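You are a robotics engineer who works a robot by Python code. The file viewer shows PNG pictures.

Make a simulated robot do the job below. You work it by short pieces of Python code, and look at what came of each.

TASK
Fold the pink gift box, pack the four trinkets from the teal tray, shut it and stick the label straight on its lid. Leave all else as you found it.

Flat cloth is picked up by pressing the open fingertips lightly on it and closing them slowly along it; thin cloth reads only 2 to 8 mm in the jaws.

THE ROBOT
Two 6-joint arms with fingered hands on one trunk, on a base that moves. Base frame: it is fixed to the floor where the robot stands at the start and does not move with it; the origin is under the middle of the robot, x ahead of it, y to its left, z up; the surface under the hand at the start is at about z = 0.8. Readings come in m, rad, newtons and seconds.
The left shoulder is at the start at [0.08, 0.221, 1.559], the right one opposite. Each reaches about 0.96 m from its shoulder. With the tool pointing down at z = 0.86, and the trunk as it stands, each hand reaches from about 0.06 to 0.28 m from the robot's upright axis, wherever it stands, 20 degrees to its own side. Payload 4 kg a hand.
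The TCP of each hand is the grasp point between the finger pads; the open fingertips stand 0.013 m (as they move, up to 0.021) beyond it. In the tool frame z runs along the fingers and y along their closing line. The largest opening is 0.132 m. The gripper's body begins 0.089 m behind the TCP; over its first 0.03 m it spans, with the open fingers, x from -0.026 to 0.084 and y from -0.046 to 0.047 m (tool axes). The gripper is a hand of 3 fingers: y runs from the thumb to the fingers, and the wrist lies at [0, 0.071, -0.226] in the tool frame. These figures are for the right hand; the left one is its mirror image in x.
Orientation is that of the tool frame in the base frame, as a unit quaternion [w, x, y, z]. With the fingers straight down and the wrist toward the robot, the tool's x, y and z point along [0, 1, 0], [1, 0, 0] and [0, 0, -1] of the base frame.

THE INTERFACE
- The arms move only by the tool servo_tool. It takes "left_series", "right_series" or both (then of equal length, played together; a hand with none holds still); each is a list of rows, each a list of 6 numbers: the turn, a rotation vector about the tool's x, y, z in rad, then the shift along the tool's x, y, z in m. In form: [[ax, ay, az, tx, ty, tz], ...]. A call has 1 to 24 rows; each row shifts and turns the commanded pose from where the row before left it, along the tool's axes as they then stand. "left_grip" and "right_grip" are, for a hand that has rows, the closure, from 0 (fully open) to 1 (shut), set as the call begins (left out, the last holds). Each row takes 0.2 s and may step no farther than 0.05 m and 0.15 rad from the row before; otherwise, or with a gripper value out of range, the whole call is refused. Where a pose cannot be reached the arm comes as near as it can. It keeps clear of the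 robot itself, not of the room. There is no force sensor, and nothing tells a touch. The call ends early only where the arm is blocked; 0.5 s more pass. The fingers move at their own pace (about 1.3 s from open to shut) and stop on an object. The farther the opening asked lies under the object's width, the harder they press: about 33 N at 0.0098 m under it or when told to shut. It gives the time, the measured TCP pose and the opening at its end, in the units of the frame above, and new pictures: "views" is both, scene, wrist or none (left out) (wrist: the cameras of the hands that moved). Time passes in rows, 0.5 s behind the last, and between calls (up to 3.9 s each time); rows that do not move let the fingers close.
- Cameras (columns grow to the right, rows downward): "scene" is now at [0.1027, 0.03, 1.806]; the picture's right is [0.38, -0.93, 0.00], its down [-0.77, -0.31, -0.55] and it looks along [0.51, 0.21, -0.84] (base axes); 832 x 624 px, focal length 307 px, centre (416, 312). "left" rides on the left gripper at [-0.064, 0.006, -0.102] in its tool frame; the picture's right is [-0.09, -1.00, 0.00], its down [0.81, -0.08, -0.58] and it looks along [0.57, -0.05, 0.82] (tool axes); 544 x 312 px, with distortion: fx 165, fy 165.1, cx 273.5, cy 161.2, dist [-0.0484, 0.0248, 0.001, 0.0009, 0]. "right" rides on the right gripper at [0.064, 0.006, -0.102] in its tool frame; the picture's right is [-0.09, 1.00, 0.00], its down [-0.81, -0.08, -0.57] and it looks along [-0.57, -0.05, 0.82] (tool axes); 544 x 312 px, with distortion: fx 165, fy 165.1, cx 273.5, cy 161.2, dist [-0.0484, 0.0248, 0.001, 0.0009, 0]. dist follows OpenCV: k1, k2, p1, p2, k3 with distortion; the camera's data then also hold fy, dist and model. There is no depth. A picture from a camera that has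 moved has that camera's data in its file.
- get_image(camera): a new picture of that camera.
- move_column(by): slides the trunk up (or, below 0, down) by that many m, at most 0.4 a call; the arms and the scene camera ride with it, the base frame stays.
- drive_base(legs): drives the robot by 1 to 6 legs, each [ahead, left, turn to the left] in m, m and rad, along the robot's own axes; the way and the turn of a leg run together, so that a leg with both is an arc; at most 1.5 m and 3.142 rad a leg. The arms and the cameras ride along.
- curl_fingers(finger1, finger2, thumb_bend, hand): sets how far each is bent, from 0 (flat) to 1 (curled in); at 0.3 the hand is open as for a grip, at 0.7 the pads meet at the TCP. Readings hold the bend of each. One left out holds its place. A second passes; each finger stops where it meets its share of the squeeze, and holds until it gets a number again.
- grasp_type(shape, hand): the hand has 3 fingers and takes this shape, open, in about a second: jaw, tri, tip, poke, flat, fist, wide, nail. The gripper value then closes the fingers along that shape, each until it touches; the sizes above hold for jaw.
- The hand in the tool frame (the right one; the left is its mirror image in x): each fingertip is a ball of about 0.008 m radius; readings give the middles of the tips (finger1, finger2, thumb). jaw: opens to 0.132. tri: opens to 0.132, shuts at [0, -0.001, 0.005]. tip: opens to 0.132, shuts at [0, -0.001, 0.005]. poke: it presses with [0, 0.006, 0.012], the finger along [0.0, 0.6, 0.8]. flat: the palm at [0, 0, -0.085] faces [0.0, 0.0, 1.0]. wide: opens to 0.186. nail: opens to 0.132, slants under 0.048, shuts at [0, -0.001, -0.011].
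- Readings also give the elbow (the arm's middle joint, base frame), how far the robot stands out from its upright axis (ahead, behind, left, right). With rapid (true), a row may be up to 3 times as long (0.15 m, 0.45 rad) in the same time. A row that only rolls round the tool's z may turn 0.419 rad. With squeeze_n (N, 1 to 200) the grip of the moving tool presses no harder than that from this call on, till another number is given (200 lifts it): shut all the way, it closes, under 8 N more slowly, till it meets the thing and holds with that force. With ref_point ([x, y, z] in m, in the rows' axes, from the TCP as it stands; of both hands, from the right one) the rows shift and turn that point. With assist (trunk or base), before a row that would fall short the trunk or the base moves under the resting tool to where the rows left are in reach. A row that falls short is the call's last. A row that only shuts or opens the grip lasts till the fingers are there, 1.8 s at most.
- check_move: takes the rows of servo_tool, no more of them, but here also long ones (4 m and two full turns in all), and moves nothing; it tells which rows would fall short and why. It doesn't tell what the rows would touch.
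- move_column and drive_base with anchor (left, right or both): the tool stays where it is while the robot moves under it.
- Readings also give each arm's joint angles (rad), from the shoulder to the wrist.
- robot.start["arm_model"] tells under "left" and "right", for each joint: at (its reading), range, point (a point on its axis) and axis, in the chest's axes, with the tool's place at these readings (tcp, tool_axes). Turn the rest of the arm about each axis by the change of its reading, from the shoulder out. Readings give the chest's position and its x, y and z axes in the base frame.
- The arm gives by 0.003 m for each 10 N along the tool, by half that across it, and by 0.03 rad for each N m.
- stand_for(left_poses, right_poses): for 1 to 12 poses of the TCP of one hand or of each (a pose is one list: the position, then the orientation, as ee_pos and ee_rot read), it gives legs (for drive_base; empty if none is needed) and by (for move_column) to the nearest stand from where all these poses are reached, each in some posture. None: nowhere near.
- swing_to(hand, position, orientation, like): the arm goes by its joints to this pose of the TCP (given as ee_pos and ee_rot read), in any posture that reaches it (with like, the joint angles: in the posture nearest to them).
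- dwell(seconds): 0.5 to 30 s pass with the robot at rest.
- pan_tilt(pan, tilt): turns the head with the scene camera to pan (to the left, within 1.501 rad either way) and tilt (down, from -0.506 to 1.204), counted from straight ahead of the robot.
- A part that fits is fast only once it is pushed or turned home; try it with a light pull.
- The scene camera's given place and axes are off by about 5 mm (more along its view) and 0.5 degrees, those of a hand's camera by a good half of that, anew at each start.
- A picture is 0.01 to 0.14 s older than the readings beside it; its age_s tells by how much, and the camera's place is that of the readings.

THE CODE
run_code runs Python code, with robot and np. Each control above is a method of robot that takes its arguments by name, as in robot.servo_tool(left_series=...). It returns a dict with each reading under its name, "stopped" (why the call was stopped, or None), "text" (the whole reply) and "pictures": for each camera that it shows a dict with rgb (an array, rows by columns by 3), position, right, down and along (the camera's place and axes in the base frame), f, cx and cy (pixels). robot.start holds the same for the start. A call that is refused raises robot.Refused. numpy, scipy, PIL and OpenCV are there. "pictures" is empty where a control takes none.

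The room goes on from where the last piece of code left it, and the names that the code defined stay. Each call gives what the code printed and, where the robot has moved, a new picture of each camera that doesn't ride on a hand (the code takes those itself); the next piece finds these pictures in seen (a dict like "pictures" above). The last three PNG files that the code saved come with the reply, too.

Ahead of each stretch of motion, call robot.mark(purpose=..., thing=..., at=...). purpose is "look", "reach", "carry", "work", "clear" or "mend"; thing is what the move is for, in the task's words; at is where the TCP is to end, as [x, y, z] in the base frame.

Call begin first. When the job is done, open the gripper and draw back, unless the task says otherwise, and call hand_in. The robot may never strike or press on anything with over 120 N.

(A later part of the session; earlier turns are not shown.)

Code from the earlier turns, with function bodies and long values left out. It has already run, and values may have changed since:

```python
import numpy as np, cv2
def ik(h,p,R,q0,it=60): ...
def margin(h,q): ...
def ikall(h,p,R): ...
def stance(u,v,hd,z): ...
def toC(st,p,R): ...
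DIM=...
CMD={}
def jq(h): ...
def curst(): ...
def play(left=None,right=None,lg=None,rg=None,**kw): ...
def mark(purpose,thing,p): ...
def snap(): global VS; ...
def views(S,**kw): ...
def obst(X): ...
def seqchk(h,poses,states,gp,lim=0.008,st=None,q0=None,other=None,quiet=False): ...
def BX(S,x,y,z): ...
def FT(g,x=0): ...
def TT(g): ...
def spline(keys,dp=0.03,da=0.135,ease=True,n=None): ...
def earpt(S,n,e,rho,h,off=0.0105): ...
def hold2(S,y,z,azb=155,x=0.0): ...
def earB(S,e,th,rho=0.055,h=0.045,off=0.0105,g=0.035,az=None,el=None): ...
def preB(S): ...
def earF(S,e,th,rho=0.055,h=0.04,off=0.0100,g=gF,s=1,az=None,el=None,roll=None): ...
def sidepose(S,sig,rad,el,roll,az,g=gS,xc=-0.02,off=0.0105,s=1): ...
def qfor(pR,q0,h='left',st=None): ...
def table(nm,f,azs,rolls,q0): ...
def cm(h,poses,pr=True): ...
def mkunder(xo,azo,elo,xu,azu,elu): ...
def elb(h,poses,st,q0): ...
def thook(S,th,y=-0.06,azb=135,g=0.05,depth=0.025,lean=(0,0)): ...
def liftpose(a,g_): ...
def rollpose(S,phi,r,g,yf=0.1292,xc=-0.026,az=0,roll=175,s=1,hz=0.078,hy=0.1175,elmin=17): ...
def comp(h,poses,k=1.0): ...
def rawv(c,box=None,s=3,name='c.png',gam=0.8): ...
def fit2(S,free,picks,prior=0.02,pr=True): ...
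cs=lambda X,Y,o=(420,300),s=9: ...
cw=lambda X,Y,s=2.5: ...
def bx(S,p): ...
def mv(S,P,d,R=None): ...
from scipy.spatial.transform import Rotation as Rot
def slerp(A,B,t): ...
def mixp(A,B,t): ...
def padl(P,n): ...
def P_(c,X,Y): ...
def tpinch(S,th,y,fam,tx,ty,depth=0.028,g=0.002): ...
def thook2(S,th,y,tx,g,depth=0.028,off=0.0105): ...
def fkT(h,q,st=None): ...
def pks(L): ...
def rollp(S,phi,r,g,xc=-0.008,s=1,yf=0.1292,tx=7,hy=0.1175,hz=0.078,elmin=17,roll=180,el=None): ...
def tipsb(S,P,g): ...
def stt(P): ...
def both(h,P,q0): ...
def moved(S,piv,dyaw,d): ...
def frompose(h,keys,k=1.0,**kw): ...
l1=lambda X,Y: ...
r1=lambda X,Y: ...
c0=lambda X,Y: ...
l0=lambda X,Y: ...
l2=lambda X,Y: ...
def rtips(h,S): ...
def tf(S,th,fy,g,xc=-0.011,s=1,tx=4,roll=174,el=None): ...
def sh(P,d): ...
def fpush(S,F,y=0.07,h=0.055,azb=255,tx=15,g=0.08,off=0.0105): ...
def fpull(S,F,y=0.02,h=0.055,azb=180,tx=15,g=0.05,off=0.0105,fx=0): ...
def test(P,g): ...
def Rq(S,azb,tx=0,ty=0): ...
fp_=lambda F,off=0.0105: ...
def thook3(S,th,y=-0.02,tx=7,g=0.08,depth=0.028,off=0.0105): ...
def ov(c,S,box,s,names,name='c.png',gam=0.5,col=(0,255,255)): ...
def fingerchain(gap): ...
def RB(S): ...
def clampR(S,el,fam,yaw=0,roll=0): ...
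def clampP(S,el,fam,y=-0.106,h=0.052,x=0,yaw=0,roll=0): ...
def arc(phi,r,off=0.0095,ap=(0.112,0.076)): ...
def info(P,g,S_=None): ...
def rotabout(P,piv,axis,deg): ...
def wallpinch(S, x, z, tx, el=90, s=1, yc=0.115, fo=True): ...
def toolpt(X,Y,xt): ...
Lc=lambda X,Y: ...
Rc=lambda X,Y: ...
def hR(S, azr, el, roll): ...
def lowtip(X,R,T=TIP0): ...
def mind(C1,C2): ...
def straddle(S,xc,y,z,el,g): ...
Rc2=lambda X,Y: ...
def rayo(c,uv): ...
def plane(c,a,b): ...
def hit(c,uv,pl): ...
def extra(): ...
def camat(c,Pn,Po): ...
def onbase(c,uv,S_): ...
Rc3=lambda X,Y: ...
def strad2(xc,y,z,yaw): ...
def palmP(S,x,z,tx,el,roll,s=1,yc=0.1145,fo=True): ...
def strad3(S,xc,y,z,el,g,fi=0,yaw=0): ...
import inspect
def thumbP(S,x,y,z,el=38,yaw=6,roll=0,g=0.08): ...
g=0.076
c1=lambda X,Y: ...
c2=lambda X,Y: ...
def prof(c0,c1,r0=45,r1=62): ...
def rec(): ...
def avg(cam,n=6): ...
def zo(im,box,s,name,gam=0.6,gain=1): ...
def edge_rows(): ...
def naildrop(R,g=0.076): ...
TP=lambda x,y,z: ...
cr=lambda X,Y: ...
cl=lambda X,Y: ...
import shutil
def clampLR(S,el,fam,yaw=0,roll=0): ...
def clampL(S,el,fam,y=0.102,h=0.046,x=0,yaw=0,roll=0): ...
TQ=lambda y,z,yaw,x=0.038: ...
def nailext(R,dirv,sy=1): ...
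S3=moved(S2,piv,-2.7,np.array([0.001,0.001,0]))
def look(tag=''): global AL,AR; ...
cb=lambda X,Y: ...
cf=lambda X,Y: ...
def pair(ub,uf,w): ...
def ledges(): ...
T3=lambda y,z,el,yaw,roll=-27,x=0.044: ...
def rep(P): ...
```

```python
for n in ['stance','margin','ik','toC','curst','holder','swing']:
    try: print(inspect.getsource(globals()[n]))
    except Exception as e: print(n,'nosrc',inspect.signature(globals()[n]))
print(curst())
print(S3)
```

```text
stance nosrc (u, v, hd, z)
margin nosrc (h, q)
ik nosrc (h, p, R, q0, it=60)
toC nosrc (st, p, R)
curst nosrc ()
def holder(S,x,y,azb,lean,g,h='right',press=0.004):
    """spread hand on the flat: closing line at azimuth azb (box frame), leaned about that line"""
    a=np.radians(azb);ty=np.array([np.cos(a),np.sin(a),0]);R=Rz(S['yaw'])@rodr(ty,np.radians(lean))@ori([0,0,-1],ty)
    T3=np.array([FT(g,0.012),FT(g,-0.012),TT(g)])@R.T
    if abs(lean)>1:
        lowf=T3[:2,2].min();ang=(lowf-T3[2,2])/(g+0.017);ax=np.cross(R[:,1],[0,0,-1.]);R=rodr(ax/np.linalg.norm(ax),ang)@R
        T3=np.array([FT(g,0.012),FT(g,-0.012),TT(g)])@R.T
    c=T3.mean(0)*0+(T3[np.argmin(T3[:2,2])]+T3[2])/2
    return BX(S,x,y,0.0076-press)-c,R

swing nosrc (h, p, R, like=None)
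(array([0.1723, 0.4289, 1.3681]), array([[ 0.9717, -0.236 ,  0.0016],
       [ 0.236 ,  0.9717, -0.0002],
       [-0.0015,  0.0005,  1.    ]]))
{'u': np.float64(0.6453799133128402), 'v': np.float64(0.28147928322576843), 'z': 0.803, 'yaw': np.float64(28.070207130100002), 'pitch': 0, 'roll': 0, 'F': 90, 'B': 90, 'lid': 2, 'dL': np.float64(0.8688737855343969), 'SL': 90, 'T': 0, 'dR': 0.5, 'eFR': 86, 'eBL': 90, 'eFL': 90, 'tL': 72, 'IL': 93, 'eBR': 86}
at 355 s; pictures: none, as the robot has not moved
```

```python
def RBX(S,x,i,z): return BX(S,x,-0.1187+i,z)
def fpose(S,x,i,z,el,gp,azr=-90,roll=0):
    R=hR(S,azr,el,roll); return (RBX(S,x,i,z)-R@np.array(FT(gp)),R)
def arcpt(phi,r=0.118,off=0.0087):
    a=np.radians(phi); return -(r*np.cos(a)+off*np.sin(a)), -0.0012+r*np.sin(a)-off*np.cos(a)
def rollpt(T,d=0.0345,off=0.0087):
    b=np.radians(np.interp(T,[0,30,60,90,120,150,180],[0,7,15,22,30,45,70])); t=np.radians(T)
    return 0.007*np.sin(b)+d*np.sin(t)-off*np.cos(t), 0.0753+0.007*np.cos(b)+d*np.cos(t)+off*np.sin(t), np.degrees(b)
def pressL(S,x,y,z,el=30,yaw=0,roll=27,gp=0.076):
    # mirror of thumbP for the left hand on the right wall
    R=clampLR(S,el,1,-yaw,roll)
    return (BX(S,x,-y,z)-R@np.array(TT(gp)),R)
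St=dict(S3); 
print(tipsb(S3,thumbP(S3,0.044,0.11,0.08,el=30,yaw=0,roll=-27,g=g),g), tipsb(S3,pressL(S3,0.044,0.11,0.08),g))
def keysR(S):
    return [fpose(S,0.0,-0.118,-0.035,0,0.02),fpose(S,0.0,*arcpt(45),0,0.02),fpose(S,0.002,*arcpt(90),12,0.048),fpose(S,0.004,*rollpt(90)[:2],47,0.048),fpose(S,0.004,*rollpt(120)[:2],62,0.04),fpose(S,0.004,*rollpt(180)[:2],86,0.007)]
def score(stn,Sx):
    m=[];Q=[]
    q=np.array([0.4,0.0,1.5,-1.3,-1.0,0.0]); 
    sols=ikall('right',*toC(stn,*keysR(Sx)[2]))
    best=(-9,None)
    for q0 in sols:
        qs=[];mm=9
        for seq in ([2,1,0],[2,3,4,5]):
            q=np.array(q0)
            for k in seq:
                q,e=ik('right',*toC(stn,*keysR(Sx)[k]),q)[:2]; qs.append(q); mm=min(mm,np.min(margin('right',q)) if e<1e-3 else -1)
        if mm>best[0]: best=(mm,qs)
    q,e=ik('left',*toC(stn,*clampL(Sx,22,0,y=0.101,h=0.044)),jq('left'))[:2]; mc=np.min(margin('left',q)) if e<1e-3 else -1
    sp=ikall('left',*toC(stn,*pressL(Sx,0.044,0.11,0.08))); mp=max([np.min(margin('left',np.array(x))) for x in sp]+[-1])
    return round(float(best[0]),2),round(float(mc),2),round(float(mp),2)
import time; t0=time.time()
for (bu,byaw) in [(0.60,-20),(0.62,-25),(0.645,-32)]:
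  for bv in (0.36,0.44):
    Sx=dict(S3,u=bu,v=bv,yaw=byaw)
    for (ru,rv,hd) in [(0.172,0.429,13.65),(0.19,0.30,0),(0.19,0.30,-13),(0.19,0.42,-15),(0.17,0.42,-28),(0.17,0.30,-28)]:
        print((bu,bv,byaw),(ru,rv,hd),score(stance(ru,rv,hd,1.368),Sx))
    if time.time()-t0>100: break
```

```text
[array([-0.0334,  0.0844,  0.0337]), array([-0.0443,  0.0951,  0.0522]), array([0.044, 0.11 , 0.08 ])] [array([-0.0443, -0.0951,  0.0522]), array([-0.0334, -0.0844,  0.0337]), array([ 0.044, -0.11 ,  0.08 ])]
(0.6, 0.36, -20) (0.172, 0.429, 13.65) (-0.2, -0.16, 1.13)
(0.6, 0.36, -20) (0.19, 0.3, 0) (-0.4, -0.56, 0.8)
(0.6, 0.36, -20) (0.19, 0.3, -13) (-0.35, -0.66, 0.72)
(0.6, 0.36, -20) (0.19, 0.42, -15) (-0.23, -0.53, 0.76)
(0.6, 0.36, -20) (0.17, 0.42, -28) (-0.17, -0.6, 0.69)
(0.6, 0.36, -20) (0.17, 0.3, -28) (-0.25, -0.7, 0.57)
(0.6, 0.44, -20) (0.172, 0.429, 13.65) (-0.34, -0.23, 0.94)
(0.6, 0.44, -20) (0.19, 0.3, 0) (-0.44, -0.56, 0.55)
(0.6, 0.44, -20) (0.19, 0.3, -13) (-0.37, -0.65, 0.43)
(0.6, 0.44, -20) (0.19, 0.42, -15) (-0.32, -0.64, 0.71)
(0.6, 0.44, -20) (0.17, 0.42, -28) (-0.23, -0.69, 0.67)
(0.6, 0.44, -20) (0.17, 0.3, -28) (-0.25, -0.66, 0.26)
(0.62, 0.36, -25) (0.172, 0.429, 13.65) (-0.25, -1.0, 1.01)
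(0.62, 0.36, -25) (0.19, 0.3, 0) (-0.42, -0.48, 0.7)
(0.62, 0.36, -25) (0.19, 0.3, -13) (-0.38, -0.61, 0.64)
(0.62, 0.36, -25) (0.19, 0.42, -15) (-0.27, -0.53, 0.82)
(0.62, 0.36, -25) (0.17, 0.42, -28) (-0.2, -0.6, 0.75)
(0.62, 0.36, -25) (0.17, 0.3, -28) (-0.27, -0.66, 0.49)
(0.62, 0.44, -25) (0.172, 0.429, 13.65) (-0.38, -1.0, 0.84)
(0.62, 0.44, -25) (0.19, 0.3, 0) (-0.45, -0.39, 0.47)
(0.62, 0.44, -25) (0.19, 0.3, -13) (-0.39, -0.58, 0.37)
(0.62, 0.44, -25) (0.19, 0.42, -15) (-0.35, -0.61, 0.76)
(0.62, 0.44, -25) (0.17, 0.42, -28) (-0.25, -0.66, 0.64)
(0.62, 0.44, -25) (0.17, 0.3, -28) (-0.26, -0.6, 0.21)
(0.645, 0.36, -32) (0.172, 0.429, 13.65) (-0.32, -1.0, 0.87)
(0.645, 0.36, -32) (0.19, 0.3, 0) (-0.46, -1.0, 0.57)
(0.645, 0.36, -32) (0.19, 0.3, -13) (-0.41, -0.48, 0.51)
(0.645, 0.36, -32) (0.19, 0.42, -15) (-0.32, -0.46, 0.85)
(0.645, 0.36, -32) (0.17, 0.42, -28) (-0.24, -0.55, 0.76)
(0.645, 0.36, -32) (0.17, 0.3, -28) (-0.29, -0.56, 0.38)
(0.645, 0.44, -32) (0.172, 0.429, 13.65) (-0.43, -1.0, 0.7)
(0.645, 0.44, -32) (0.19, 0.3, 0) (-0.47, -1.0, 0.37)
(0.645, 0.44, -32) (0.19, 0.3, -13) (-0.4, -1.0, 0.28)
(0.645, 0.44, -32) (0.19, 0.42, -15) (-0.38, -0.51, 0.62)
(0.645, 0.44, -32) (0.17, 0.42, -28) (-0.29, -0.57, 0.51)
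(0.645, 0.44, -32) (0.17, 0.3, -28) (-0.26, -0.44, 0.14)
at 355 s; pictures: none, as the robot has not moved
```

```python
Sx=dict(S3,u=0.62,v=0.38,yaw=-25)
for stn_ in [(0.172,0.429,13.65),(0.19,0.30,-5)]:
  for zc in (1.368,1.55):
    stn=stance(*stn_,zc); print(stn_,zc)
    for k,P in enumerate(keysR(Sx)):
        print('  ',k,[np.round(x,2).tolist() for x in ikall('right',*toC(stn,*P))], np.round(ik('right',*toC(stn,*P),np.array([0.4,0.0,1.5,-1.0,-1.0,0.0]))[0],2))
```

```text
(0.172, 0.429, 13.65) 1.368
   0 [[1.41, -0.1, 1.26, 0.62, -1.79, -2.37], [1.41, -0.1, 1.26, -2.52, 1.79, 0.77]] [ 1.41 -0.1   1.26  0.62 -1.79 -2.37]
   1 [[1.33, -0.25, 1.75, 0.73, -2.0, -2.09], [1.33, -0.25, 1.75, -2.41, 2.0, 1.05]] [ 1.33 -0.25  1.75  0.73 -2.   -2.09]
   2 [[1.01, -0.38, 2.06, 0.65, -1.86, -1.77], [1.01, -0.38, 2.06, -2.49, 1.86, 1.37]] [ 1.01 -0.38  2.06  0.65 -1.86 -1.77]
   3 [[0.44, -0.37, 2.3, 0.05, -1.92, -1.31]] [ 0.44 -0.37  2.29  0.05 -1.92 -1.31]
   4 [] [ 0.21 -0.3   2.27 -0.21 -2.06 -1.2 ]
   5 [] [-0.06 -0.17  2.11 -0.62 -2.29 -1.17]
(0.172, 0.429, 13.65) 1.55
   0 [] [ 1.41  0.43 -0.08  0.61 -1.11 -2.81]
   1 [[1.34, 0.0, 0.89, 0.65, -1.54, -2.48], [1.34, 0.0, 0.89, -2.5, 1.54, 0.67]] [ 1.34  0.    0.89  0.65 -1.54 -2.48]
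   2 [[1.02, -0.26, 1.42, 0.62, -1.44, -2.08], [1.01, -0.26, 1.42, -2.52, 1.44, 1.06]] [ 1.02 -0.26  1.42  0.62 -1.44 -2.08]
   3 [[0.44, -0.36, 1.75, 0.05, -1.38, -1.34]] [ 0.44 -0.36  1.75  0.05 -1.38 -1.34]
   4 [[0.21, -0.31, 1.75, -0.19, -1.53, -1.09]] [ 0.21 -0.31  1.75 -0.19 -1.53 -1.09]
   5 [[-0.06, -0.17, 1.57, -0.47, -1.83, -0.86], [-0.06, -0.17, 1.57, 2.67, 1.83, 2.28]] [-0.06 -0.17  1.57 -0.47 -1.83 -0.86]
(0.19, 0.3, -5) 1.368
   0 [[0.52, -0.34, 1.46, 0.87, -1.41, -2.01], [0.52, -0.34, 1.46, -2.27, 1.41, 1.13]] [ 0.52 -0.34  1.46  0.87 -1.41 -2.01]
   1 [[0.38, -0.46, 1.89, 0.87, -1.51, -1.69], [0.38, -0.46, 1.89, -2.27, 1.51, 1.45]] [ 0.38 -0.46  1.89  0.87 -1.51 -1.69]
   2 [[-0.06, -0.43, 2.09, 0.61, -1.4, -1.18], [-0.06, -0.43, 2.09, -2.53, 1.4, 1.96]] [-0.06 -0.43  2.09  0.61 -1.4  -1.18]
   3 [[-0.48, -0.17, 2.13, 0.04, -1.93, -0.73]] [-0.48 -0.17  2.13  0.04 -1.93 -0.73]
   4 [] [-0.59 -0.04  2.04 -0.15 -2.16 -0.7 ]
   5 [] [-0.72  0.14  1.76 -0.45 -2.43 -0.77]
(0.19, 0.3, -5) 1.55
   0 [] [ 0.52  0.04  0.49  0.99 -1.02 -2.49]
   1 [[0.38, -0.21, 1.1, 0.98, -1.17, -2.13], [0.38, -0.21, 1.1, -2.17, 1.17, 1.01]] [ 0.38 -0.21  1.1   0.98 -1.17 -2.13]
   2 [[-0.06, -0.3, 1.45, 0.74, -0.99, -1.53], [-0.06, -0.3, 1.45, -2.4, 0.99, 1.61]] [-0.06 -0.3   1.45  0.74 -0.99 -1.53]
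   3 [[-0.48, -0.18, 1.61, 0.04, -1.39, -0.75]] [-0.48 -0.18  1.61  0.04 -1.39 -0.75]
   4 [[-0.59, -0.07, 1.52, -0.12, -1.63, -0.63]] [-0.59 -0.07  1.52 -0.12 -1.63 -0.63]
   5 [[-0.72, 0.16, 1.2, -0.31, -1.92, -0.53], [-0.72, 0.16, 1.2, 2.84, 1.92, 2.61]] [-0.72  0.16  1.2  -0.31 -1.92 -0.53]
at 355 s; pictures: none, as the robot has not moved
```

```python
def keysR(S):
    return [fpose(S,-0.045,-0.118,-0.035,0,0.02,azr=-112),fpose(S,-0.03,*arcpt(45),3,0.02,azr=-105),fpose(S,0.0,*arcpt(90),14,0.048,azr=-92),fpose(S,0.004,*rollpt(90)[:2],47,0.048),fpose(S,0.004,*rollpt(120)[:2],60,0.04),fpose(S,0.004,*rollpt(180)[:2],74,0.007)]
def score(stn,Sx):
    K=keysR(Sx); mm=9; q0=ik('right',*toC(stn,*K[2]),np.array([0.4,-0.3,1.6,0.6,-1.4,-1.6]))[0]
    for seq in ([2,1,0],[2,3,4,5]):
        q=q0
        for k in seq:
            q,e=ik('right',*toC(stn,*K[k]),q)[:2]; mm=min(mm,np.min(margin('right',q)) if e<1e-3 else -1)
    q,e=ik('left',*toC(stn,*clampL(Sx,22,0,y=0.101,h=0.044)),jq('left'))[:2]; mc=np.min(margin('left',q)) if e<1e-3 else -1
    q,e=ik('left',*toC(stn,*pressL(Sx,0.044,0.11,0.08)),np.array([-0.5,-0.1,1.6,1.4,-1.6,2.4]))[:2]; mp=np.min(margin('left',q)) if e<1e-3 else -1
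    return round(float(mm),2),round(float(mc),2),round(float(mp),2)
res=[]
for (bu,byaw) in [(0.59,0),(0.598,-8)]:
  for bv in (0.31,0.36):
    Sx=dict(S3,u=bu,v=bv,yaw=byaw)
    for (ru,rv,hd) in [(0.172,0.429,13.65),(0.172,0.33,13.65),(0.17,0.33,0),(0.13,0.38,8),(0.172,0.24,13.65)]:
      for zc in (1.37,1.43,1.48):
        s=score(stance(ru,rv,hd,zc),Sx); res.append((min(s),(bu,bv,byaw),(ru,rv,hd,zc),s))
res.sort(key=lambda x:-x[0])
for r_ in res[:14]: print(r_)
print([r_ for r_ in res if r_[2][:3]==(0.172,0.429,13.65)])
```

```text
(0.0, (0.598, 0.31, -8), (0.172, 0.429, 13.65, 1.43), (0.07, 0.0, 0.78))
(-0.04, (0.598, 0.31, -8), (0.17, 0.33, 0, 1.48), (0.22, -0.04, 0.92))
(-0.07, (0.598, 0.36, -8), (0.172, 0.429, 13.65, 1.43), (0.11, -0.07, 0.72))
(-0.08, (0.59, 0.31, 0), (0.13, 0.38, 8, 1.43), (0.16, -0.08, 0.75))
(-0.1, (0.59, 0.36, 0), (0.172, 0.429, 13.65, 1.43), (0.09, -0.1, 0.74))
(-0.1, (0.598, 0.36, -8), (0.172, 0.33, 13.65, 1.43), (0.05, -0.1, 0.69))
(-0.12, (0.59, 0.31, 0), (0.172, 0.429, 13.65, 1.37), (-0.11, -0.12, 0.25))
(-0.12, (0.598, 0.31, -8), (0.172, 0.33, 13.65, 1.43), (0.11, -0.12, 0.7))
(-0.15, (0.59, 0.36, 0), (0.13, 0.38, 8, 1.43), (0.17, -0.15, 0.7))
(-0.17, (0.59, 0.36, 0), (0.17, 0.33, 0, 1.48), (0.23, -0.17, 0.93))
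(-0.18, (0.59, 0.31, 0), (0.172, 0.33, 13.65, 1.43), (0.14, -0.18, 0.7))
(-0.19, (0.598, 0.31, -8), (0.172, 0.429, 13.65, 1.37), (-0.08, -0.19, 0.39))
(-0.21, (0.59, 0.31, 0), (0.13, 0.38, 8, 1.37), (0.01, -0.21, 0.34))
(-0.22, (0.59, 0.36, 0), (0.172, 0.429, 13.65, 1.37), (-0.06, -0.22, 0.31))
[(0.0, (0.598, 0.31, -8), (0.172, 0.429, 13.65, 1.43), (0.07, 0.0, 0.78)), (-0.07, (0.598, 0.36, -8), (0.172, 0.429, 13.65, 1.43), (0.11, -0.07, 0.72)), (-0.1, (0.59, 0.36, 0), (0.172, 0.429, 13.65, 1.43), (0.09, -0.1, 0.74)), (-0.12, (0.59, 0.31, 0), (0.172, 0.429, 13.65, 1.37), (-0.11, -0.12, 0.25)), (-0.19, (0.598, 0.31, -8), (0.172, 0.429, 13.65, 1.37), (-0.08, -0.19, 0.39)), (-0.22, (0.59, 0.36, 0), (0.172, 0.429, 13.65, 1.37), (-0.06, -0.22, 0.31)), (-0.27, (0.598, 0.36, -8), (0.172, 0.429, 13.65, 1.37), (-0.03, -0.27, 0.4)), (-1.0, (0.59, 0.31, 0), (0.172, 0.429, 13.65, 1.43), (-1.0, -0.02, 0.83)), (-1.0, (0.59, 0.31, 0), (0.172, 0.429, 13.65, 1.48), (-1.0, 0.16, 0.64)), (-1.0, (0.59, 0.36, 0), (0.172, 0.429, 13.65, 1.48), (-1.0, 0.08, 0.83)), (-1.0, (0.598, 0.31, -8), (0.172, 0.429, 13.65, 1.48), (-1.0, -1.0, 0.85)), (-1.0, (0.598, 0.36, -8), (0.172, 0.429, 13.65, 1.48), (-1.0, -1.0, 0.98))]
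at 355 s; pictures: none, as the robot has not moved
```

```python
def fwP(S,y=0.03,z=0.046,lean=0,tx=0,yaw=0):
    # pinch on the front wall, fingers outside; lean: rear toward +y; tx: rear toward the front
    yy=np.array([-1.,0,0]); zz=np.array([0,0,-1.]); R=np.stack([np.cross(yy,zz),yy,zz],1)
    R=RB(S)@Rot.from_euler('z',yaw,degrees=True).as_matrix()@Rot.from_euler('y',-tx,degrees=True).as_matrix()@Rot.from_euler('x',-lean,degrees=True).as_matrix()@R
    return (BX(S,-0.0772,y,z)-R[:,2]*0.004,R)
def keysR(S,x0=-0.035):
    return [fpose(S,x0,-0.118,-0.035,0,0.02,azr=-100),fpose(S,x0*0.7,*arcpt(45),3,0.02,azr=-98),fpose(S,0.0,*arcpt(90),14,0.048,azr=-92),fpose(S,0.004,*rollpt(90)[:2],47,0.048),fpose(S,0.004,*rollpt(120)[:2],60,0.04),fpose(S,0.004,*rollpt(180)[:2],76,0.007)]
def mg(h,stn,P,q0):
    q,e=ik(h,*toC(stn,*P),np.array(q0))[:2]; return (float(np.min(margin(h,q))) if e<1e-3 else -1.),q
def score(stn,Sx):
    K=keysR(Sx); mm=9; q0=ik('right',*toC(stn,*K[2]),np.array([0.4,-0.3,1.6,0.6,-1.4,-1.6]))[0]
    for seq in ([2,1,0],[2,3,4,5]):
        q=q0
        for k in seq:
            m,q=mg('right',stn,K[k],q); mm=min(mm,m)
    mc=max([float(np.min(margin('left',np.array(x)))) for x in ikall('left',*toC(stn,*fwP(Sx,lean=10)))]+[-1])
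    mp=mg('left',stn,pressL(Sx,0.044,0.11,0.08),[-0.5,-0.1,1.6,1.4,-1.6,2.4])[0]
    return round(mm,2),round(mc,2),round(mp,2)
res=[]
for (bu,byaw) in [(0.615,-15),(0.635,-25),(0.66,-35)]:
  for bv in (0.30,0.37):
    Sx=dict(S3,u=bu,v=bv,yaw=byaw)
    for (ru,rv,hd) in [(0.172,0.429,13.65),(0.172,0.33,13.65),(0.17,0.36,0),(0.17,0.36,-12)]:
      for zc in (1.43,1.48):
        s=score(stance(ru,rv,hd,zc),Sx); res.append((min(s),(bu,bv,byaw),(ru,rv,hd,zc),s))
res.sort(key=lambda x:-x[0])
for r_ in res[:14]: print(r_)
print([r_ for r_ in res if r_[2][:3]==(0.172,0.429,13.65)])
for zc in (1.368,1.45):
    print([np.round(x,2) for x in ikall('left',*toC(stance(0.172,0.429,13.65,zc),*fwP(S3,lean=10)))],[np.round(x,2) for x in ikall('left',*toC(stance(0.172,0.429,13.65,zc),*fwP(dict(S3,u=0.635,v=0.33,yaw=-25),lean=10)))])
```

```text
(0.17, (0.615, 0.3, -15), (0.172, 0.33, 13.65, 1.48), (0.19, 0.17, 0.94))
(0.11, (0.635, 0.3, -25), (0.172, 0.429, 13.65, 1.43), (0.12, 0.11, 0.83))
(0.1, (0.615, 0.37, -15), (0.172, 0.429, 13.65, 1.43), (0.1, 0.25, 0.73))
(0.08, (0.615, 0.3, -15), (0.172, 0.429, 13.65, 1.43), (0.08, 0.43, 0.8))
(0.08, (0.635, 0.37, -25), (0.17, 0.36, -12, 1.48), (0.08, 0.08, 0.81))
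(0.07, (0.615, 0.3, -15), (0.17, 0.36, -12, 1.43), (0.07, 0.37, 0.68))
(0.07, (0.66, 0.3, -35), (0.17, 0.36, -12, 1.48), (0.07, 0.12, 0.79))
(0.06, (0.615, 0.3, -15), (0.17, 0.36, 0, 1.43), (0.06, 0.32, 0.69))
(0.06, (0.615, 0.37, -15), (0.17, 0.36, 0, 1.48), (0.12, 0.06, 0.88))
(0.06, (0.66, 0.3, -35), (0.17, 0.36, 0, 1.48), (0.06, 0.11, 0.72))
(0.05, (0.615, 0.3, -15), (0.172, 0.33, 13.65, 1.43), (0.05, 0.17, 0.72))
(0.04, (0.615, 0.37, -15), (0.17, 0.36, -12, 1.48), (0.15, 0.04, 0.87))
(0.04, (0.635, 0.37, -25), (0.172, 0.33, 13.65, 1.48), (0.04, 0.14, 0.79))
(0.04, (0.66, 0.37, -35), (0.17, 0.36, -12, 1.48), (0.04, 0.38, 0.63))
[(0.11, (0.635, 0.3, -25), (0.172, 0.429, 13.65, 1.43), (0.12, 0.11, 0.83)), (0.1, (0.615, 0.37, -15), (0.172, 0.429, 13.65, 1.43), (0.1, 0.25, 0.73)), (0.08, (0.615, 0.3, -15), (0.172, 0.429, 13.65, 1.43), (0.08, 0.43, 0.8)), (-0.06, (0.66, 0.37, -35), (0.172, 0.429, 13.65, 1.43), (-0.06, 0.08, 0.72)), (-1.0, (0.615, 0.3, -15), (0.172, 0.429, 13.65, 1.48), (-1.0, 0.46, 0.71)), (-1.0, (0.615, 0.37, -15), (0.172, 0.429, 13.65, 1.48), (-1.0, 0.27, 0.89)), (-1.0, (0.635, 0.3, -25), (0.172, 0.429, 13.65, 1.48), (-1.0, 0.11, 0.31)), (-1, (0.635, 0.37, -25), (0.172, 0.429, 13.65, 1.43), (0.02, -1, 0.78)), (-1, (0.635, 0.37, -25), (0.172, 0.429, 13.65, 1.48), (0.15, -1, 0.66)), (-1, (0.66, 0.3, -35), (0.172, 0.429, 13.65, 1.43), (0.03, -1, 0.44)), (-1, (0.66, 0.3, -35), (0.172, 0.429, 13.65, 1.48), (0.16, -1, -1.0)), (-1.0, (0.66, 0.37, -35), (0.172, 0.429, 13.65, 1.48), (0.08, 0.14, -1.0))]
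[array([-1.18,  0.28,  1.56, -0.66, -1.57, -1.74]), array([-1.18,  0.28,  1.56,  2.48,  1.56,  1.41])] [array([-0.8 ,  0.04,  1.87,  0.06, -1.2 , -2.95])]
[array([-1.18,  0.27,  1.34, -0.68, -1.38, -1.59]), array([-1.18,  0.27,  1.34,  2.46,  1.38,  1.55])] [array([-0.8 ,  0.02,  1.66,  0.07, -0.96, -2.97])]
at 355 s; pictures: none, as the robot has not moved
```

```python
def score(stn,Sx,x0=-0.045):
    K=keysR(Sx,x0); mm=9; q0=ik('right',*toC(stn,*K[2]),np.array([0.4,-0.3,1.6,0.6,-1.4,-1.6]))[0]
    for seq in ([2,1,0],[2,3,4,5]):
        q=q0
        for k in seq:
            m,q=mg('right',stn,K[k],q); mm=min(mm,m)
    mc,qc=mg('left',stn,clampL(Sx,22,0,y=0.101,h=0.044),jq('left'))
    return round(mm,2),round(mc,2),np.round(qc,2).tolist()
res=[]
for (bu,byaw) in [(0.575,3),(0.59,-4),(0.605,-10)]:
  for bv in (0.27,0.31):
    Sx=dict(S3,u=bu,v=bv,yaw=byaw)
    for (ru,rv,hd) in [(0.172,0.429,13.65),(0.18,0.38,5),(0.2,0.38,-5),(0.2,0.32,0)]:
      for zc in (1.43,1.455,1.48):
        s=score(stance(ru,rv,hd,zc),Sx); res.append((min(s[:2]),(bu,bv,byaw),(ru,rv,hd,zc),s))
res.sort(key=lambda x:-x[0])
for r_ in res[:12]: print(r_)
print()
for r_ in [r_ for r_ in res if r_[2][:3]==(0.172,0.429,13.65)][:8]: print(r_)
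```

```text
(-0.06, (0.605, 0.31, -10), (0.18, 0.38, 5, 1.455), (0.19, -0.06, [-0.1, 0.52, 0.48, 0.74, -2.07, -0.68]))
(-0.11, (0.605, 0.27, -10), (0.18, 0.38, 5, 1.43), (0.11, -0.11, [-0.18, 0.43, 0.72, 0.88, -2.12, -0.5]))
(-0.12, (0.605, 0.31, -10), (0.2, 0.32, 0, 1.48), (0.17, -0.12, [0.14, 0.42, 0.56, 0.6, -2.13, -0.81]))
(-0.17, (0.605, 0.31, -10), (0.18, 0.38, 5, 1.43), (0.12, -0.17, [-0.1, 0.42, 0.74, 0.81, -2.18, -0.55]))
(-0.18, (0.59, 0.31, -4), (0.18, 0.38, 5, 1.43), (0.11, -0.18, [-0.07, 0.24, 1.01, 0.92, -2.18, -0.41]))
(-0.19, (0.59, 0.27, -4), (0.2, 0.32, 0, 1.455), (0.2, -0.19, [0.08, 0.16, 1.04, 0.84, -2.2, -0.51]))
(-0.19, (0.605, 0.27, -10), (0.2, 0.32, 0, 1.455), (0.15, -0.19, [0.05, 0.32, 0.81, 0.75, -2.2, -0.62]))
(-0.2, (0.575, 0.27, 3), (0.2, 0.32, 0, 1.43), (0.11, -0.2, [0.12, -0.03, 1.34, 0.97, -2.21, -0.33]))
(-0.2, (0.605, 0.27, -10), (0.2, 0.38, -5, 1.43), (0.14, -0.2, [0.02, 0.2, 1.06, 0.92, -2.21, -0.41]))
(-0.2, (0.605, 0.31, -10), (0.2, 0.38, -5, 1.455), (0.17, -0.2, [0.11, 0.24, 0.92, 0.79, -2.21, -0.57]))
(-0.24, (0.59, 0.31, -4), (0.2, 0.38, -5, 1.43), (0.15, -0.24, [0.15, 0.06, 1.24, 0.93, -2.25, -0.38]))
(-0.24, (0.605, 0.31, -10), (0.2, 0.32, 0, 1.455), (0.1, -0.24, [0.14, 0.33, 0.79, 0.66, -2.25, -0.71]))

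(-1.0, (0.575, 0.27, 3), (0.172, 0.429, 13.65, 1.43), (-1.0, 0.08, [-0.42, 0.23, 1.02, 1.11, -1.92, -0.22]))
(-1.0, (0.575, 0.27, 3), (0.172, 0.429, 13.65, 1.455), (-1.0, 0.13, [-0.42, 0.28, 0.87, 1.08, -1.88, -0.32]))
(-1.0, (0.575, 0.27, 3), (0.172, 0.429, 13.65, 1.48), (-1.0, 0.19, [-0.42, 0.35, 0.68, 1.05, -1.82, -0.43]))
(-1.0, (0.575, 0.31, 3), (0.172, 0.429, 13.65, 1.43), (-1.0, 0.0, [-0.33, 0.21, 1.04, 1.07, -2.0, -0.26]))
(-1.0, (0.575, 0.31, 3), (0.172, 0.429, 13.65, 1.455), (-1.0, 0.05, [-0.33, 0.26, 0.9, 1.03, -1.96, -0.35]))
(-1.0, (0.575, 0.31, 3), (0.172, 0.429, 13.65, 1.48), (-1.0, 0.11, [-0.33, 0.32, 0.72, 1.0, -1.89, -0.46]))
(-1.0, (0.59, 0.27, -4), (0.172, 0.429, 13.65, 1.43), (-1.0, 0.04, [-0.42, 0.44, 0.7, 1.01, -1.97, -0.39]))
(-1.0, (0.59, 0.27, -4), (0.172, 0.429, 13.65, 1.455), (-1.0, 0.13, [-0.42, 0.55, 0.41, 0.95, -1.87, -0.54]))
at 355 s; pictures: none, as the robot has not moved
```

```python
def score(stn,Sx,x0=-0.035,pr=False):
    K=keysR(Sx,x0); ms=[]; q0=ik('right',*toC(stn,*K[2]),np.array([0.4,-0.3,1.6,0.6,-1.4,-1.6]))[0]
    for seq in ([2,1,0],[3,4,5]):
        q=q0
        for k in seq:
            m,q=mg('right',stn,K[k],q); ms.append(m)
            if pr: print(k,np.round(q,2),round(m,2))
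    mc,qc=mg('left',stn,wallpinch(Sx,-0.015,0.042,11,85),[-0.5,-0.07,1.89,0.31,-0.94,1.8])
    mp,qp=mg('left',stn,pressL(Sx,0.044,0.11,0.08),[-0.5,-0.1,1.6,1.4,-1.6,2.4])
    if pr: print(np.round(qc,2),np.round(qp,2))
    return round(min(ms),2),round(mc,2),round(mp,2)
res=[]
for (bu,byaw) in [(0.615,-15),(0.635,-25)]:
  for bv in (0.30,0.35):
    Sx=dict(S3,u=bu,v=bv,yaw=byaw)
    for (ru,rv,hd) in [(0.172,0.429,13.65),(0.172,0.36,13.65),(0.172,0.28,13.65),(0.19,0.33,5),(0.15,0.33,5),(0.2,0.30,-5)]:
      for zc in (1.45,1.48,1.51):
        s=score(stance(ru,rv,hd,zc),Sx); res.append((min(s),(bu,bv,byaw),(ru,rv,hd,zc),s))
res.sort(key=lambda x:-x[0])
for r_ in res[:12]: print(r_)
print()
for r_ in [r_ for r_ in res if r_[2][:3]==(0.172,0.429,13.65)][:5]: print(r_)
```

```text
(0.18, (0.635, 0.35, -25), (0.172, 0.429, 13.65, 1.48), (0.18, 0.48, 0.6))
(0.17, (0.635, 0.3, -25), (0.172, 0.429, 13.65, 1.45), (0.17, 0.49, 0.69))
(0.16, (0.615, 0.3, -15), (0.19, 0.33, 5, 1.48), (0.16, 0.48, 0.9))
(0.16, (0.615, 0.35, -15), (0.172, 0.429, 13.65, 1.45), (0.16, 0.52, 0.85))
(0.16, (0.615, 0.35, -15), (0.172, 0.36, 13.65, 1.48), (0.16, 0.46, 0.94))
(0.15, (0.615, 0.3, -15), (0.172, 0.36, 13.65, 1.45), (0.15, 0.48, 0.83))
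(0.15, (0.615, 0.35, -15), (0.172, 0.28, 13.65, 1.51), (0.15, 0.38, 0.85))
(0.15, (0.635, 0.3, -25), (0.172, 0.36, 13.65, 1.48), (0.15, 0.44, 0.66))
(0.15, (0.635, 0.35, -25), (0.172, 0.36, 13.65, 1.51), (0.15, 0.43, 0.46))
(0.14, (0.635, 0.3, -25), (0.172, 0.28, 13.65, 1.51), (0.14, 0.39, 0.53))
(0.14, (0.635, 0.3, -25), (0.2, 0.3, -5, 1.51), (0.14, 0.33, 0.87))
(0.14, (0.635, 0.35, -25), (0.15, 0.33, 5, 1.51), (0.14, 0.37, 0.65))

(0.18, (0.635, 0.35, -25), (0.172, 0.429, 13.65, 1.48), (0.18, 0.48, 0.6))
(0.17, (0.635, 0.3, -25), (0.172, 0.429, 13.65, 1.45), (0.17, 0.49, 0.69))
(0.16, (0.615, 0.35, -15), (0.172, 0.429, 13.65, 1.45), (0.16, 0.52, 0.85))
(0.1, (0.635, 0.35, -25), (0.172, 0.429, 13.65, 1.45), (0.1, 0.41, 0.83))
(-1.0, (0.615, 0.3, -15), (0.172, 0.429, 13.65, 1.45), (-1.0, 0.6, 0.91))
at 355 s; pictures: none, as the robot has not moved
```

```python
S3.update(tL=88,IL=92)
Rr=spline([CMD['right'],T3(0.094,0.092,31,-2),T3(0.080,0.096,32,0,x=0.04)],dp=0.012,n=4)
Lr=[CMD['left']]+spline([CMD['left'],clampL(S3,22,0,y=0.195,h=0.052,x=0.002)],dp=0.035,n=3)
seqchk('right',Rr,[S3]*4,[g]*4,lim=0.006); seqchk('left',Lr,[S3]*4,[0.18]*4,lim=0.006)
mark('clear','left wall of the pink gift box',Rr[-1][0])
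play(left=Lr,right=Rr,lg=1-0.182/0.186); extra()
snap(); S3.update(F=88,B=88); views(S3)
```

```text
right 4 rows; ikerr 0.0001 margin [1.34 1.05 0.87 1.43 0.27 0.52] max step 0.04 other (9,) q end [ 0.53 -0.02  1.66  1.42 -1.74  2.48]
    ('f22', 'IL') rows 0-0 min 4.6 mm at 0
    ('th2', 'tL') rows 0-0 min 3.3 mm at 0
    ('th2', 'IL') rows 0-0 min 4.9 mm at 0
left 4 rows; ikerr 0.0000 margin [1.44 1.01 0.9  1.58 0.18 2.83] max step 0.11 other (9,) q end [-0.2  -0.14  1.67  1.26 -1.83  0.13]
    ('th1', 'SL') rows 0-0 min 5.2 mm at 0
    ('th2', 'F') rows 0-0 min 3.7 mm at 0
    ('th2', 'eFL') rows 0-0 min 5.3 mm at 0
    ('th2', 'SL') rows 0-0 min 5.8 mm at 0
left p [0.5523 0.4539 0.8533] err mm [-3.1 -0.6 -1.7] deg [-0.  -0.3 -0.1] gap 0.1816 q [-0.21 -0.15  1.67  1.25 -1.82  0.12]
right p [0.6141 0.3373 0.8833] err mm [ 1.1 -0.9  0.3] deg [-0.1 -0.1 -0.2] gap 0.0754 q [ 0.54 -0.03  1.66  1.42 -1.74  2.47]
['t: 355.9'] None
at 356 s; pictures: scene, a.png, b.png
```

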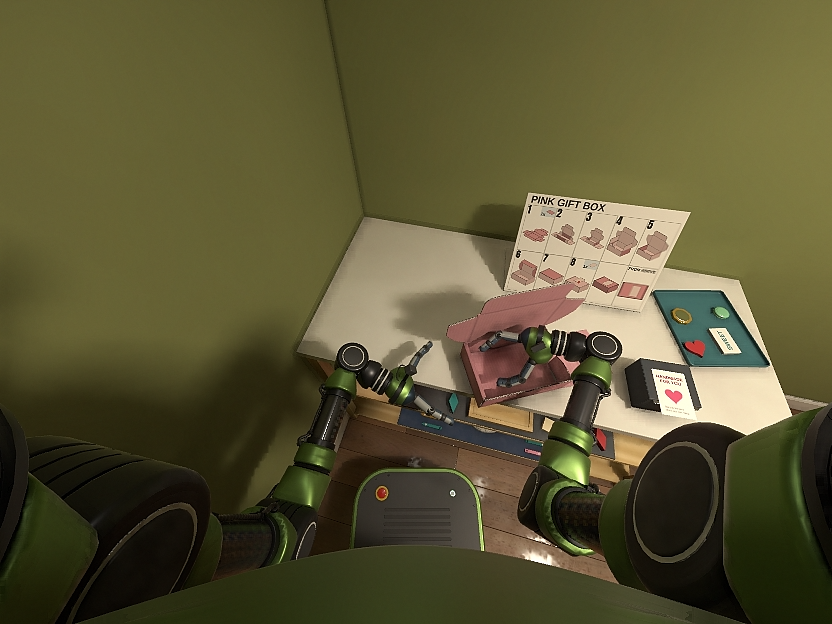

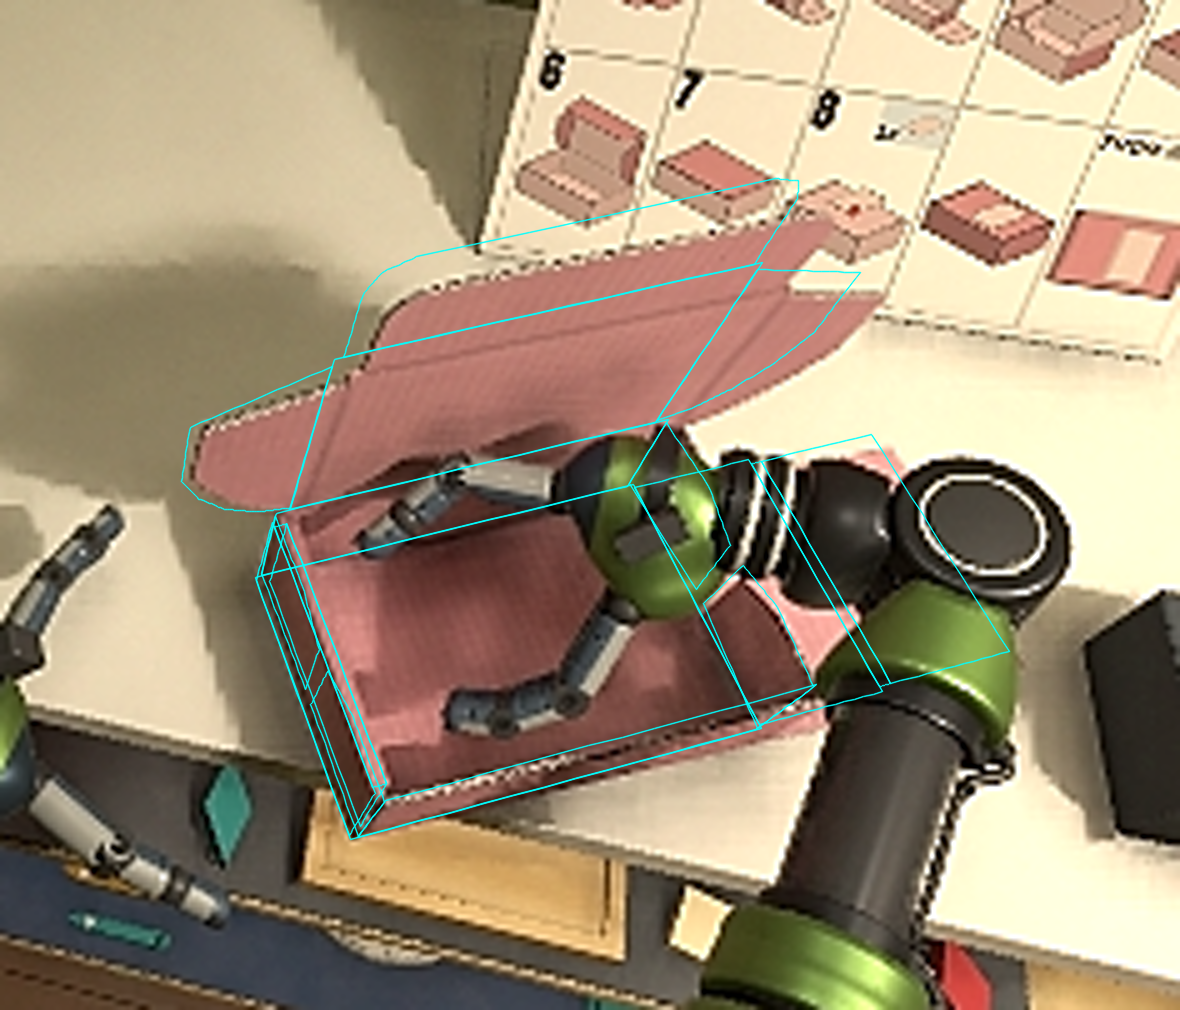

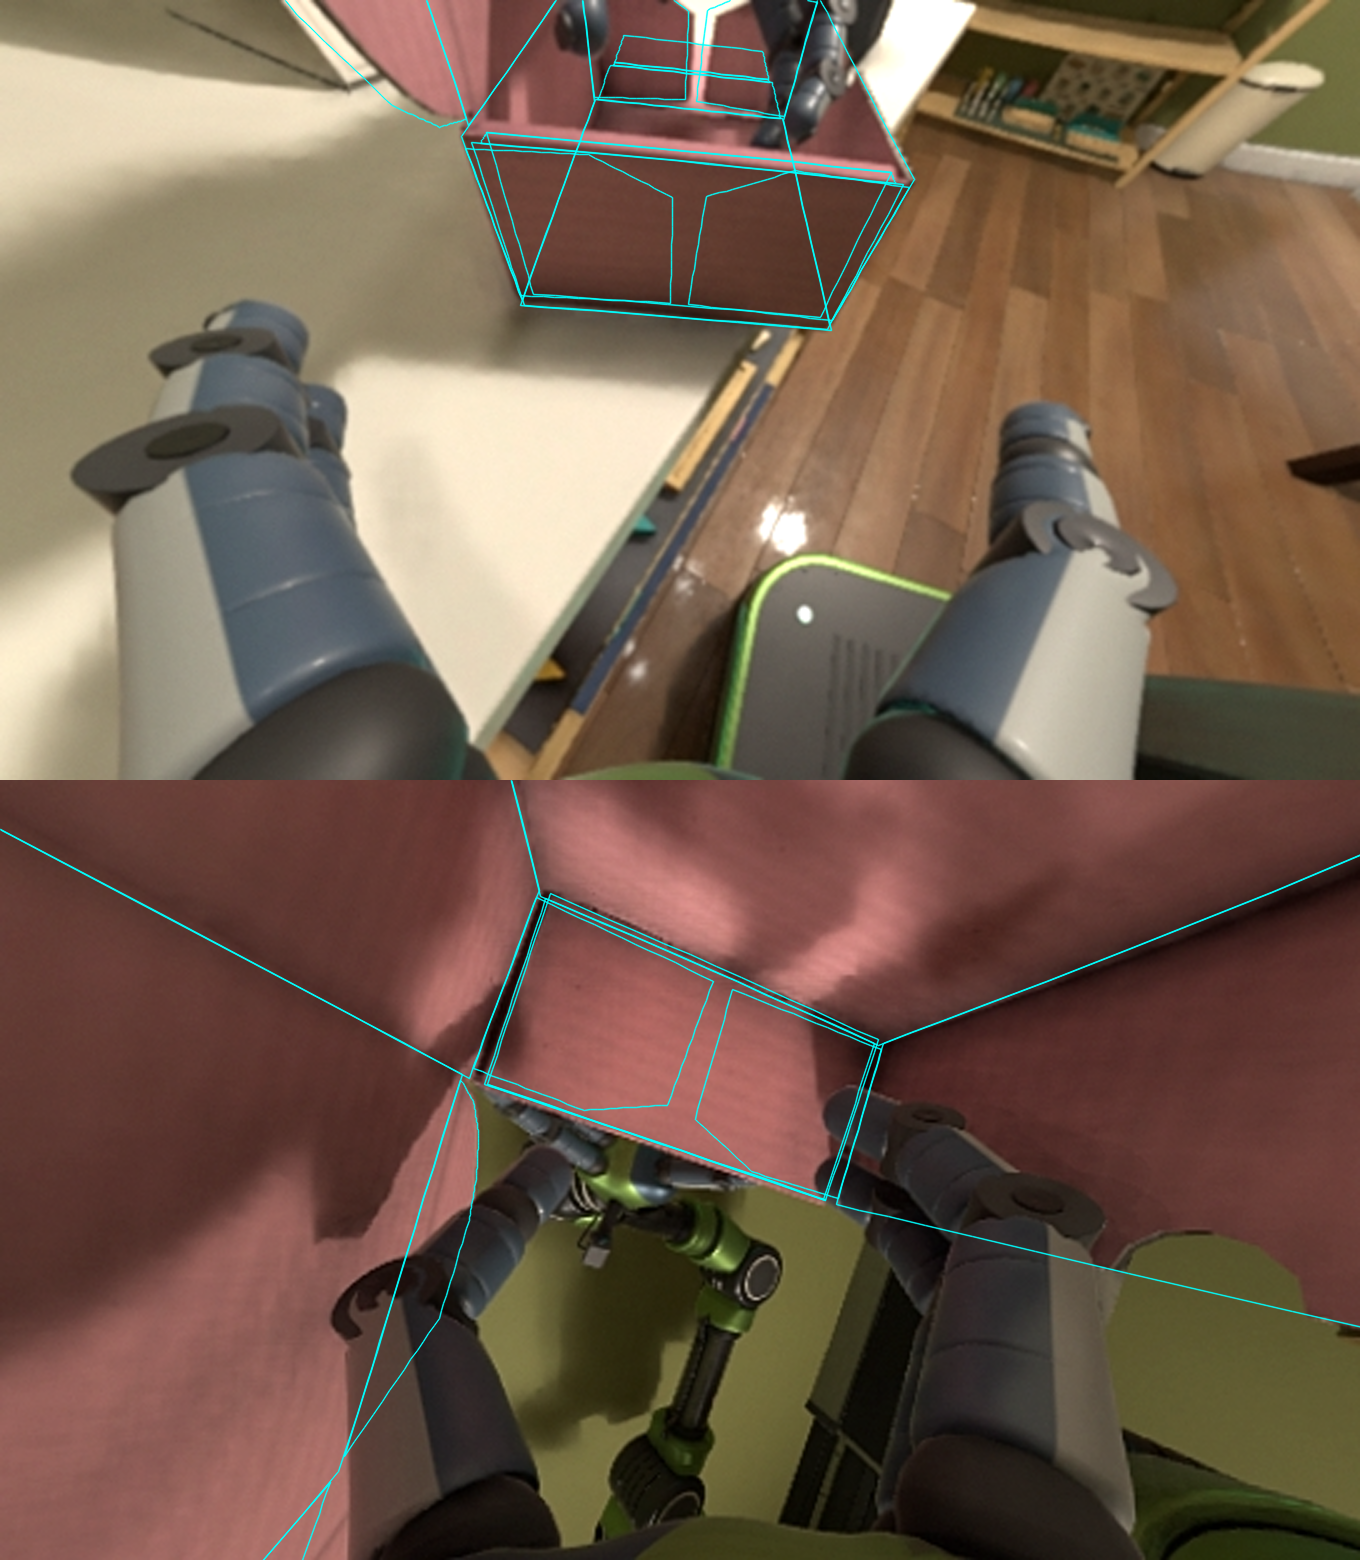

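```python
import inspect, time
print(S3)
print(DIM)
snap(); views(S3)
```

```text
proj (c, X)
ray (c, u, v)
onz (c, u, v, z=0.8)
tri (obs)
top (c, x0, x1, y0, y1, z=0.8, res=0.0005, grid=0.05, name=None, gain=1.0)
crop (c, x0, y0, x1, y1, s=4, name='a.png', gain=1.0)
s_uv (x, y, z=0.8)
T2B (p)
B2T (p)
camT (c)
rodr (a, t)
fk (h, q)
ik (h, p, R, q0, it=60)
margin (h, q)
ikall (h, p, R)
Rz (a)
Ru (a)
Rv (a)
ori (z, y)
stance (u, v, hd, z)
toC (st, p, R)
q2R (q)
R2q (R)
intool (u, v, x)
interp (keys, dp=0.02, da=0.1)
track (h, st, poses, q0)
best (h, st, poses)
Rp (psi, g=0, fu=False)
pinch_pose (ub, v, th, al, psi, g, r=0.056)
mk (g, v0, v1)
panels (D={'a': 0.0772, 'b': 0.1187, 'hf': 0.0755, 'hb': 0.075, 'bw': 0.1151, 'ear': 0.073, 'lid': 0.1505, 'bl': 0.1073, 'tk': 0.0697, 'bt': 0.1027, 'hs': 0.075, 'st': 0.007, 'hi': 0.074, 'df': 0.0663})
boxT (pose, ang)
boxpoly (pose, ang)
boxpts (pose, ang, step=0.008)
fingerchain (gap)
handcaps (h, gap)
caps (h, p, R, gap, st=None, q=None)
segd (X, a, b)
clear (C, pts, lim=0.01)
capcap (C1, C2)
overlay (c, polys, box=None, s=4, name='a.png', gain=1.2, C=None, col=(0, 255, 255), only=None)
raised (ub, v, th)
mkR (g, v0, v1, ub, v2, ub2, top=85)
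tilt (out_v, back_u, roll)
ov (c, S, box, s, names, name='c.png', gam=0.5, col=(0, 255, 255))
upd (r, quiet=False)
pose (h)
jq (h)
curst ()
resync (h=None)
show ()
rows_of (h, poses)
resample (start, poses, n)
play (left=None, right=None, lg=None, rg=None, **kw)
chk (h, poses, pts=None, gap=0.0, lim=0.005, other=True)
mark (purpose, thing, p)
pic (c)
swing (h, p, R, like=None)
G (gap)
rel (p, R)
jpath (h, q1, st, gap=0.132, q0=None)
leg_to (u, v, hd=0)
views (S, **kw)
st2pose (S)
spoly (S)
spts (S)
bp (S, n, x, y, z=0)
draw (S, s=5, hs=2.5, cams=('left', 'right'), ov=True, box=None, arms=False)
snap ()
px (c, X, Y)
fmt (S)
fit (S, free, picks, **k)
pinkness (c)
visible (X, own, o, T, Pn, AC)
refine (S, free, cams=('scene', 'left', 'right'), rad=(6, 4, 2.5, 2), extra=None, prior=0.05, wt={'scene': 1.0, 'left': 0.6, 'right': 0.6})
onfar (d)
tips (h)
local (S, n, X)
flatB (S, th, ub_pt, F=0)
about (pR, c, ax, deg)
handrot (pR, pt, ax, deg)
pinchR (yaw, psi, g=None)
pinchpose (bc, yaw, th, al, psi, g=-18, dz=0.0)
pinchc (d, w=0.5)
bc2S (bc, yaw, **k)
seqL (vb, ub0=0.615, ub1=0.7)
seqR (vb, ub0=0.615, ub1=0.7)
rel2 (p, R, ST)
tf (S, th, fy, g, xc=-0.011, s=1, tx=4, roll=174, el=None)
attach (S0, n, pR)
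mix (A, B, s)
sm (x)
fL (S1)
fR (S1)
flappose (S, el, ip, n='lid', x=0.2435, y=0.146, s=1, dz=0.004)
elB (b)
hR (S, azr, el, roll)
frontpush (S, al, psi, y=-0.085, r=0.054, gap=0.07, tw=-18)
_fit (S, free, picks, extra=None, prior=0.02)
tipcrop (c, L, h, i, s=14, w=16, r=0.008)
corr (c, x)
flatpts (D, pz)
gather (D, pz, cal, rad)
unpack (x)
refit (S, free, picks, **k)
fp (al)
Rc (X, Y)
fp2 (al, psi=None)
intool_pt (h, X, Y, xpl)
polyd (P2, poly)
obst (X)
gaps (C, S, lim=0.008)
seqchk (h, poses, states, gp, lim=0.008, st=None, q0=None, other=None, quiet=False)
sketch (items, name='s.png', S0=None, sc=900, cols=3, W=560, Hh=400, view='yz')
HC (h, pR, g, st=None, q=None)
BX (S, x, y, z)
Rb (S, az, el, roll, s=1)
at (X, R, pt)
FT (g, x=0)
TT (g)
tryplace (Sx, st, verbose=True)
seqA (Sx)
seqIn (Sx)
seqOut (Sx)
tryseq (seq, st, h='left', prev=None, q=None, pr=True)
holder (S, x, y, azb, lean, g, h='right', press=0.004)
T3 (y, z, el, yaw, roll=-27, x=0.044)
tryhold (Sx, x, y, azb, lean, g, st=None)
fLd (S1)
spline (keys, dp=0.03, da=0.135, ease=True, n=None)
pad (a, n)
foldpose (b, l=0.5, dx=0.0)
earpt (S, n, e, rho, h, off=0.0105)
earB (S, e, th, rho=0.055, h=0.045, off=0.0105, g=0.035, az=None, el=None)
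preB (S)
hold2 (S, y, z, azb=155, x=0.0)
r1 (X, Y)
earF (S, e, th, rho=0.055, h=0.04, off=0.01, g=0.024, s=1, az=None, el=None, roll=None)
sidepose (S, sig, rad, el, roll, az, g=0.07, xc=-0.02, off=0.0105, s=1)
qfor (pR, q0, h='left', st=None)
table (nm, f, azs, rolls, q0)
liftpose (a, g_)
cm (h, poses, pr=True)
mkunder (xo, azo, elo, xu, azu, elu)
elb (h, poses, st, q0)
thook (S, th, y=-0.06, azb=135, g=0.05, depth=0.025, lean=(0, 0))
rollpose (S, phi, r, g, yf=0.1292, xc=-0.026, az=0, roll=175, s=1, hz=0.078, hy=0.1175, elmin=17)
comp (h, poses, k=1.0)
P_ (c, X, Y)
rawv (c, box=None, s=3, name='c.png', gam=0.8)
fit2 (S, free, picks, prior=0.02, pr=True)
cs (X, Y, o=(420, 300), s=9)
cw (X, Y, s=2.5)
bx (S, p)
mv (S, P, d, R=None)
slerp (A, B, t)
mixp (A, B, t)
padl (P, n)
tpinch (S, th, y, fam, tx, ty, depth=0.028, g=0.002)
thook2 (S, th, y, tx, g, depth=0.028, off=0.0105)
fkT (h, q, st=None)
pks (L)
rollp (S, phi, r, g, xc=-0.008, s=1, yf=0.1292, tx=7, hy=0.1175, hz=0.078, elmin=17, roll=180, el=None)
tipsb (S, P, g)
stt (P)
both (h, P, q0)
moved (S, piv, dyaw, d)
frompose (h, keys, k=1.0, **kw)
c1 (X, Y)
l1 (X, Y)
c0 (X, Y)
l0 (X, Y)
l2 (X, Y)
rtips (h, S)
sh (P, d)
fpush (S, F, y=0.07, h=0.055, azb=255, tx=15, g=0.08, off=0.0105)
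fpull (S, F, y=0.02, h=0.055, azb=180, tx=15, g=0.05, off=0.0105, fx=0)
test (P, g)
Rq (S, azb, tx=0, ty=0)
fp_ (F, off=0.0105)
thook3 (S, th, y=-0.02, tx=7, g=0.08, depth=0.028, off=0.0105)
RB (S)
clampR (S, el, fam, yaw=0, roll=0)
clampP (S, el, fam, y=-0.106, h=0.052, x=0, yaw=0, roll=0)
arc (phi, r, off=0.0095, ap=(0.112, 0.076))
info (P, g, S_=None)
rotabout (P, piv, axis, deg)
wallpinch (S, x, z, tx, el=90, s=1, yc=0.115, fo=True)
toolpt (X, Y, xt)
Lc (X, Y)
lowtip (X, R, T=array([[ 0.012,  0.008,  0.005],
       [-0.012,  0.008,  0.005],
       [ 0.   , -0.009,  0.004]]))
mind (C1, C2)
straddle (S, xc, y, z, el, g)
Rc2 (X, Y)
rayo (c, uv)
plane (c, a, b)
hit (c, uv, pl)
extra ()
camat (c, Pn, Po)
onbase (c, uv, S_)
Rc3 (X, Y)
strad2 (xc, y, z, yaw)
palmP (S, x, z, tx, el, roll, s=1, yc=0.1145, fo=True)
strad3 (S, xc, y, z, el, g, fi=0, yaw=0)
thumbP (S, x, y, z, el=38, yaw=6, roll=0, g=0.08)
cr (X, Y)
cl (X, Y)
c2 (X, Y)
prof (c0, c1, r0=45, r1=62)
rec ()
avg (cam, n=6)
zo (im, box, s, name, gam=0.6, gain=1)
edge_rows ()
naildrop (R, g=0.076)
TP (x, y, z)
look (tag='')
clampLR (S, el, fam, yaw=0, roll=0)
clampL (S, el, fam, y=0.102, h=0.046, x=0, yaw=0, roll=0)
TQ (y, z, yaw, x=0.038)
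nailext (R, dirv, sy=1)
ledges ()
cb (X, Y)
cf (X, Y)
pair (ub, uf, w)
rep (P)
RBX (S, x, i, z)
fpose (S, x, i, z, el, gp, azr=-90, roll=0)
arcpt (phi, r=0.118, off=0.0087)
rollpt (T, d=0.0345, off=0.0087)
keysR (S, x0=-0.035)
score (stn, Sx, x0=-0.035, pr=False)
fwP (S, y=0.03, z=0.046, lean=0, tx=0, yaw=0)
mg (h, stn, P, q0)
{'u': np.float64(0.6453799133128402), 'v': np.float64(0.28147928322576843), 'z': 0.803, 'yaw': np.float64(28.070207130100002), 'pitch': 0, 'roll': 0, 'F': 88, 'B': 88, 'lid': 2, 'dL': np.float64(0.8688737855343969), 'SL': 90, 'T': 0, 'dR': 0.5, 'eFR': 86, 'eBL': 90, 'eFL': 90, 'tL': 88, 'IL': 92, 'eBR': 86}
{'a': 0.0772, 'b': 0.1187, 'hf': 0.0755, 'hb': 0.075, 'bw': 0.1151, 'ear': 0.073, 'lid': 0.1505, 'bl': 0.1073, 'tk': 0.0697, 'bt': 0.1027, 'hs': 0.075, 'st': 0.007, 'hi': 0.074, 'df': 0.0663}
at 356 s; pictures: a.png, b.png
```

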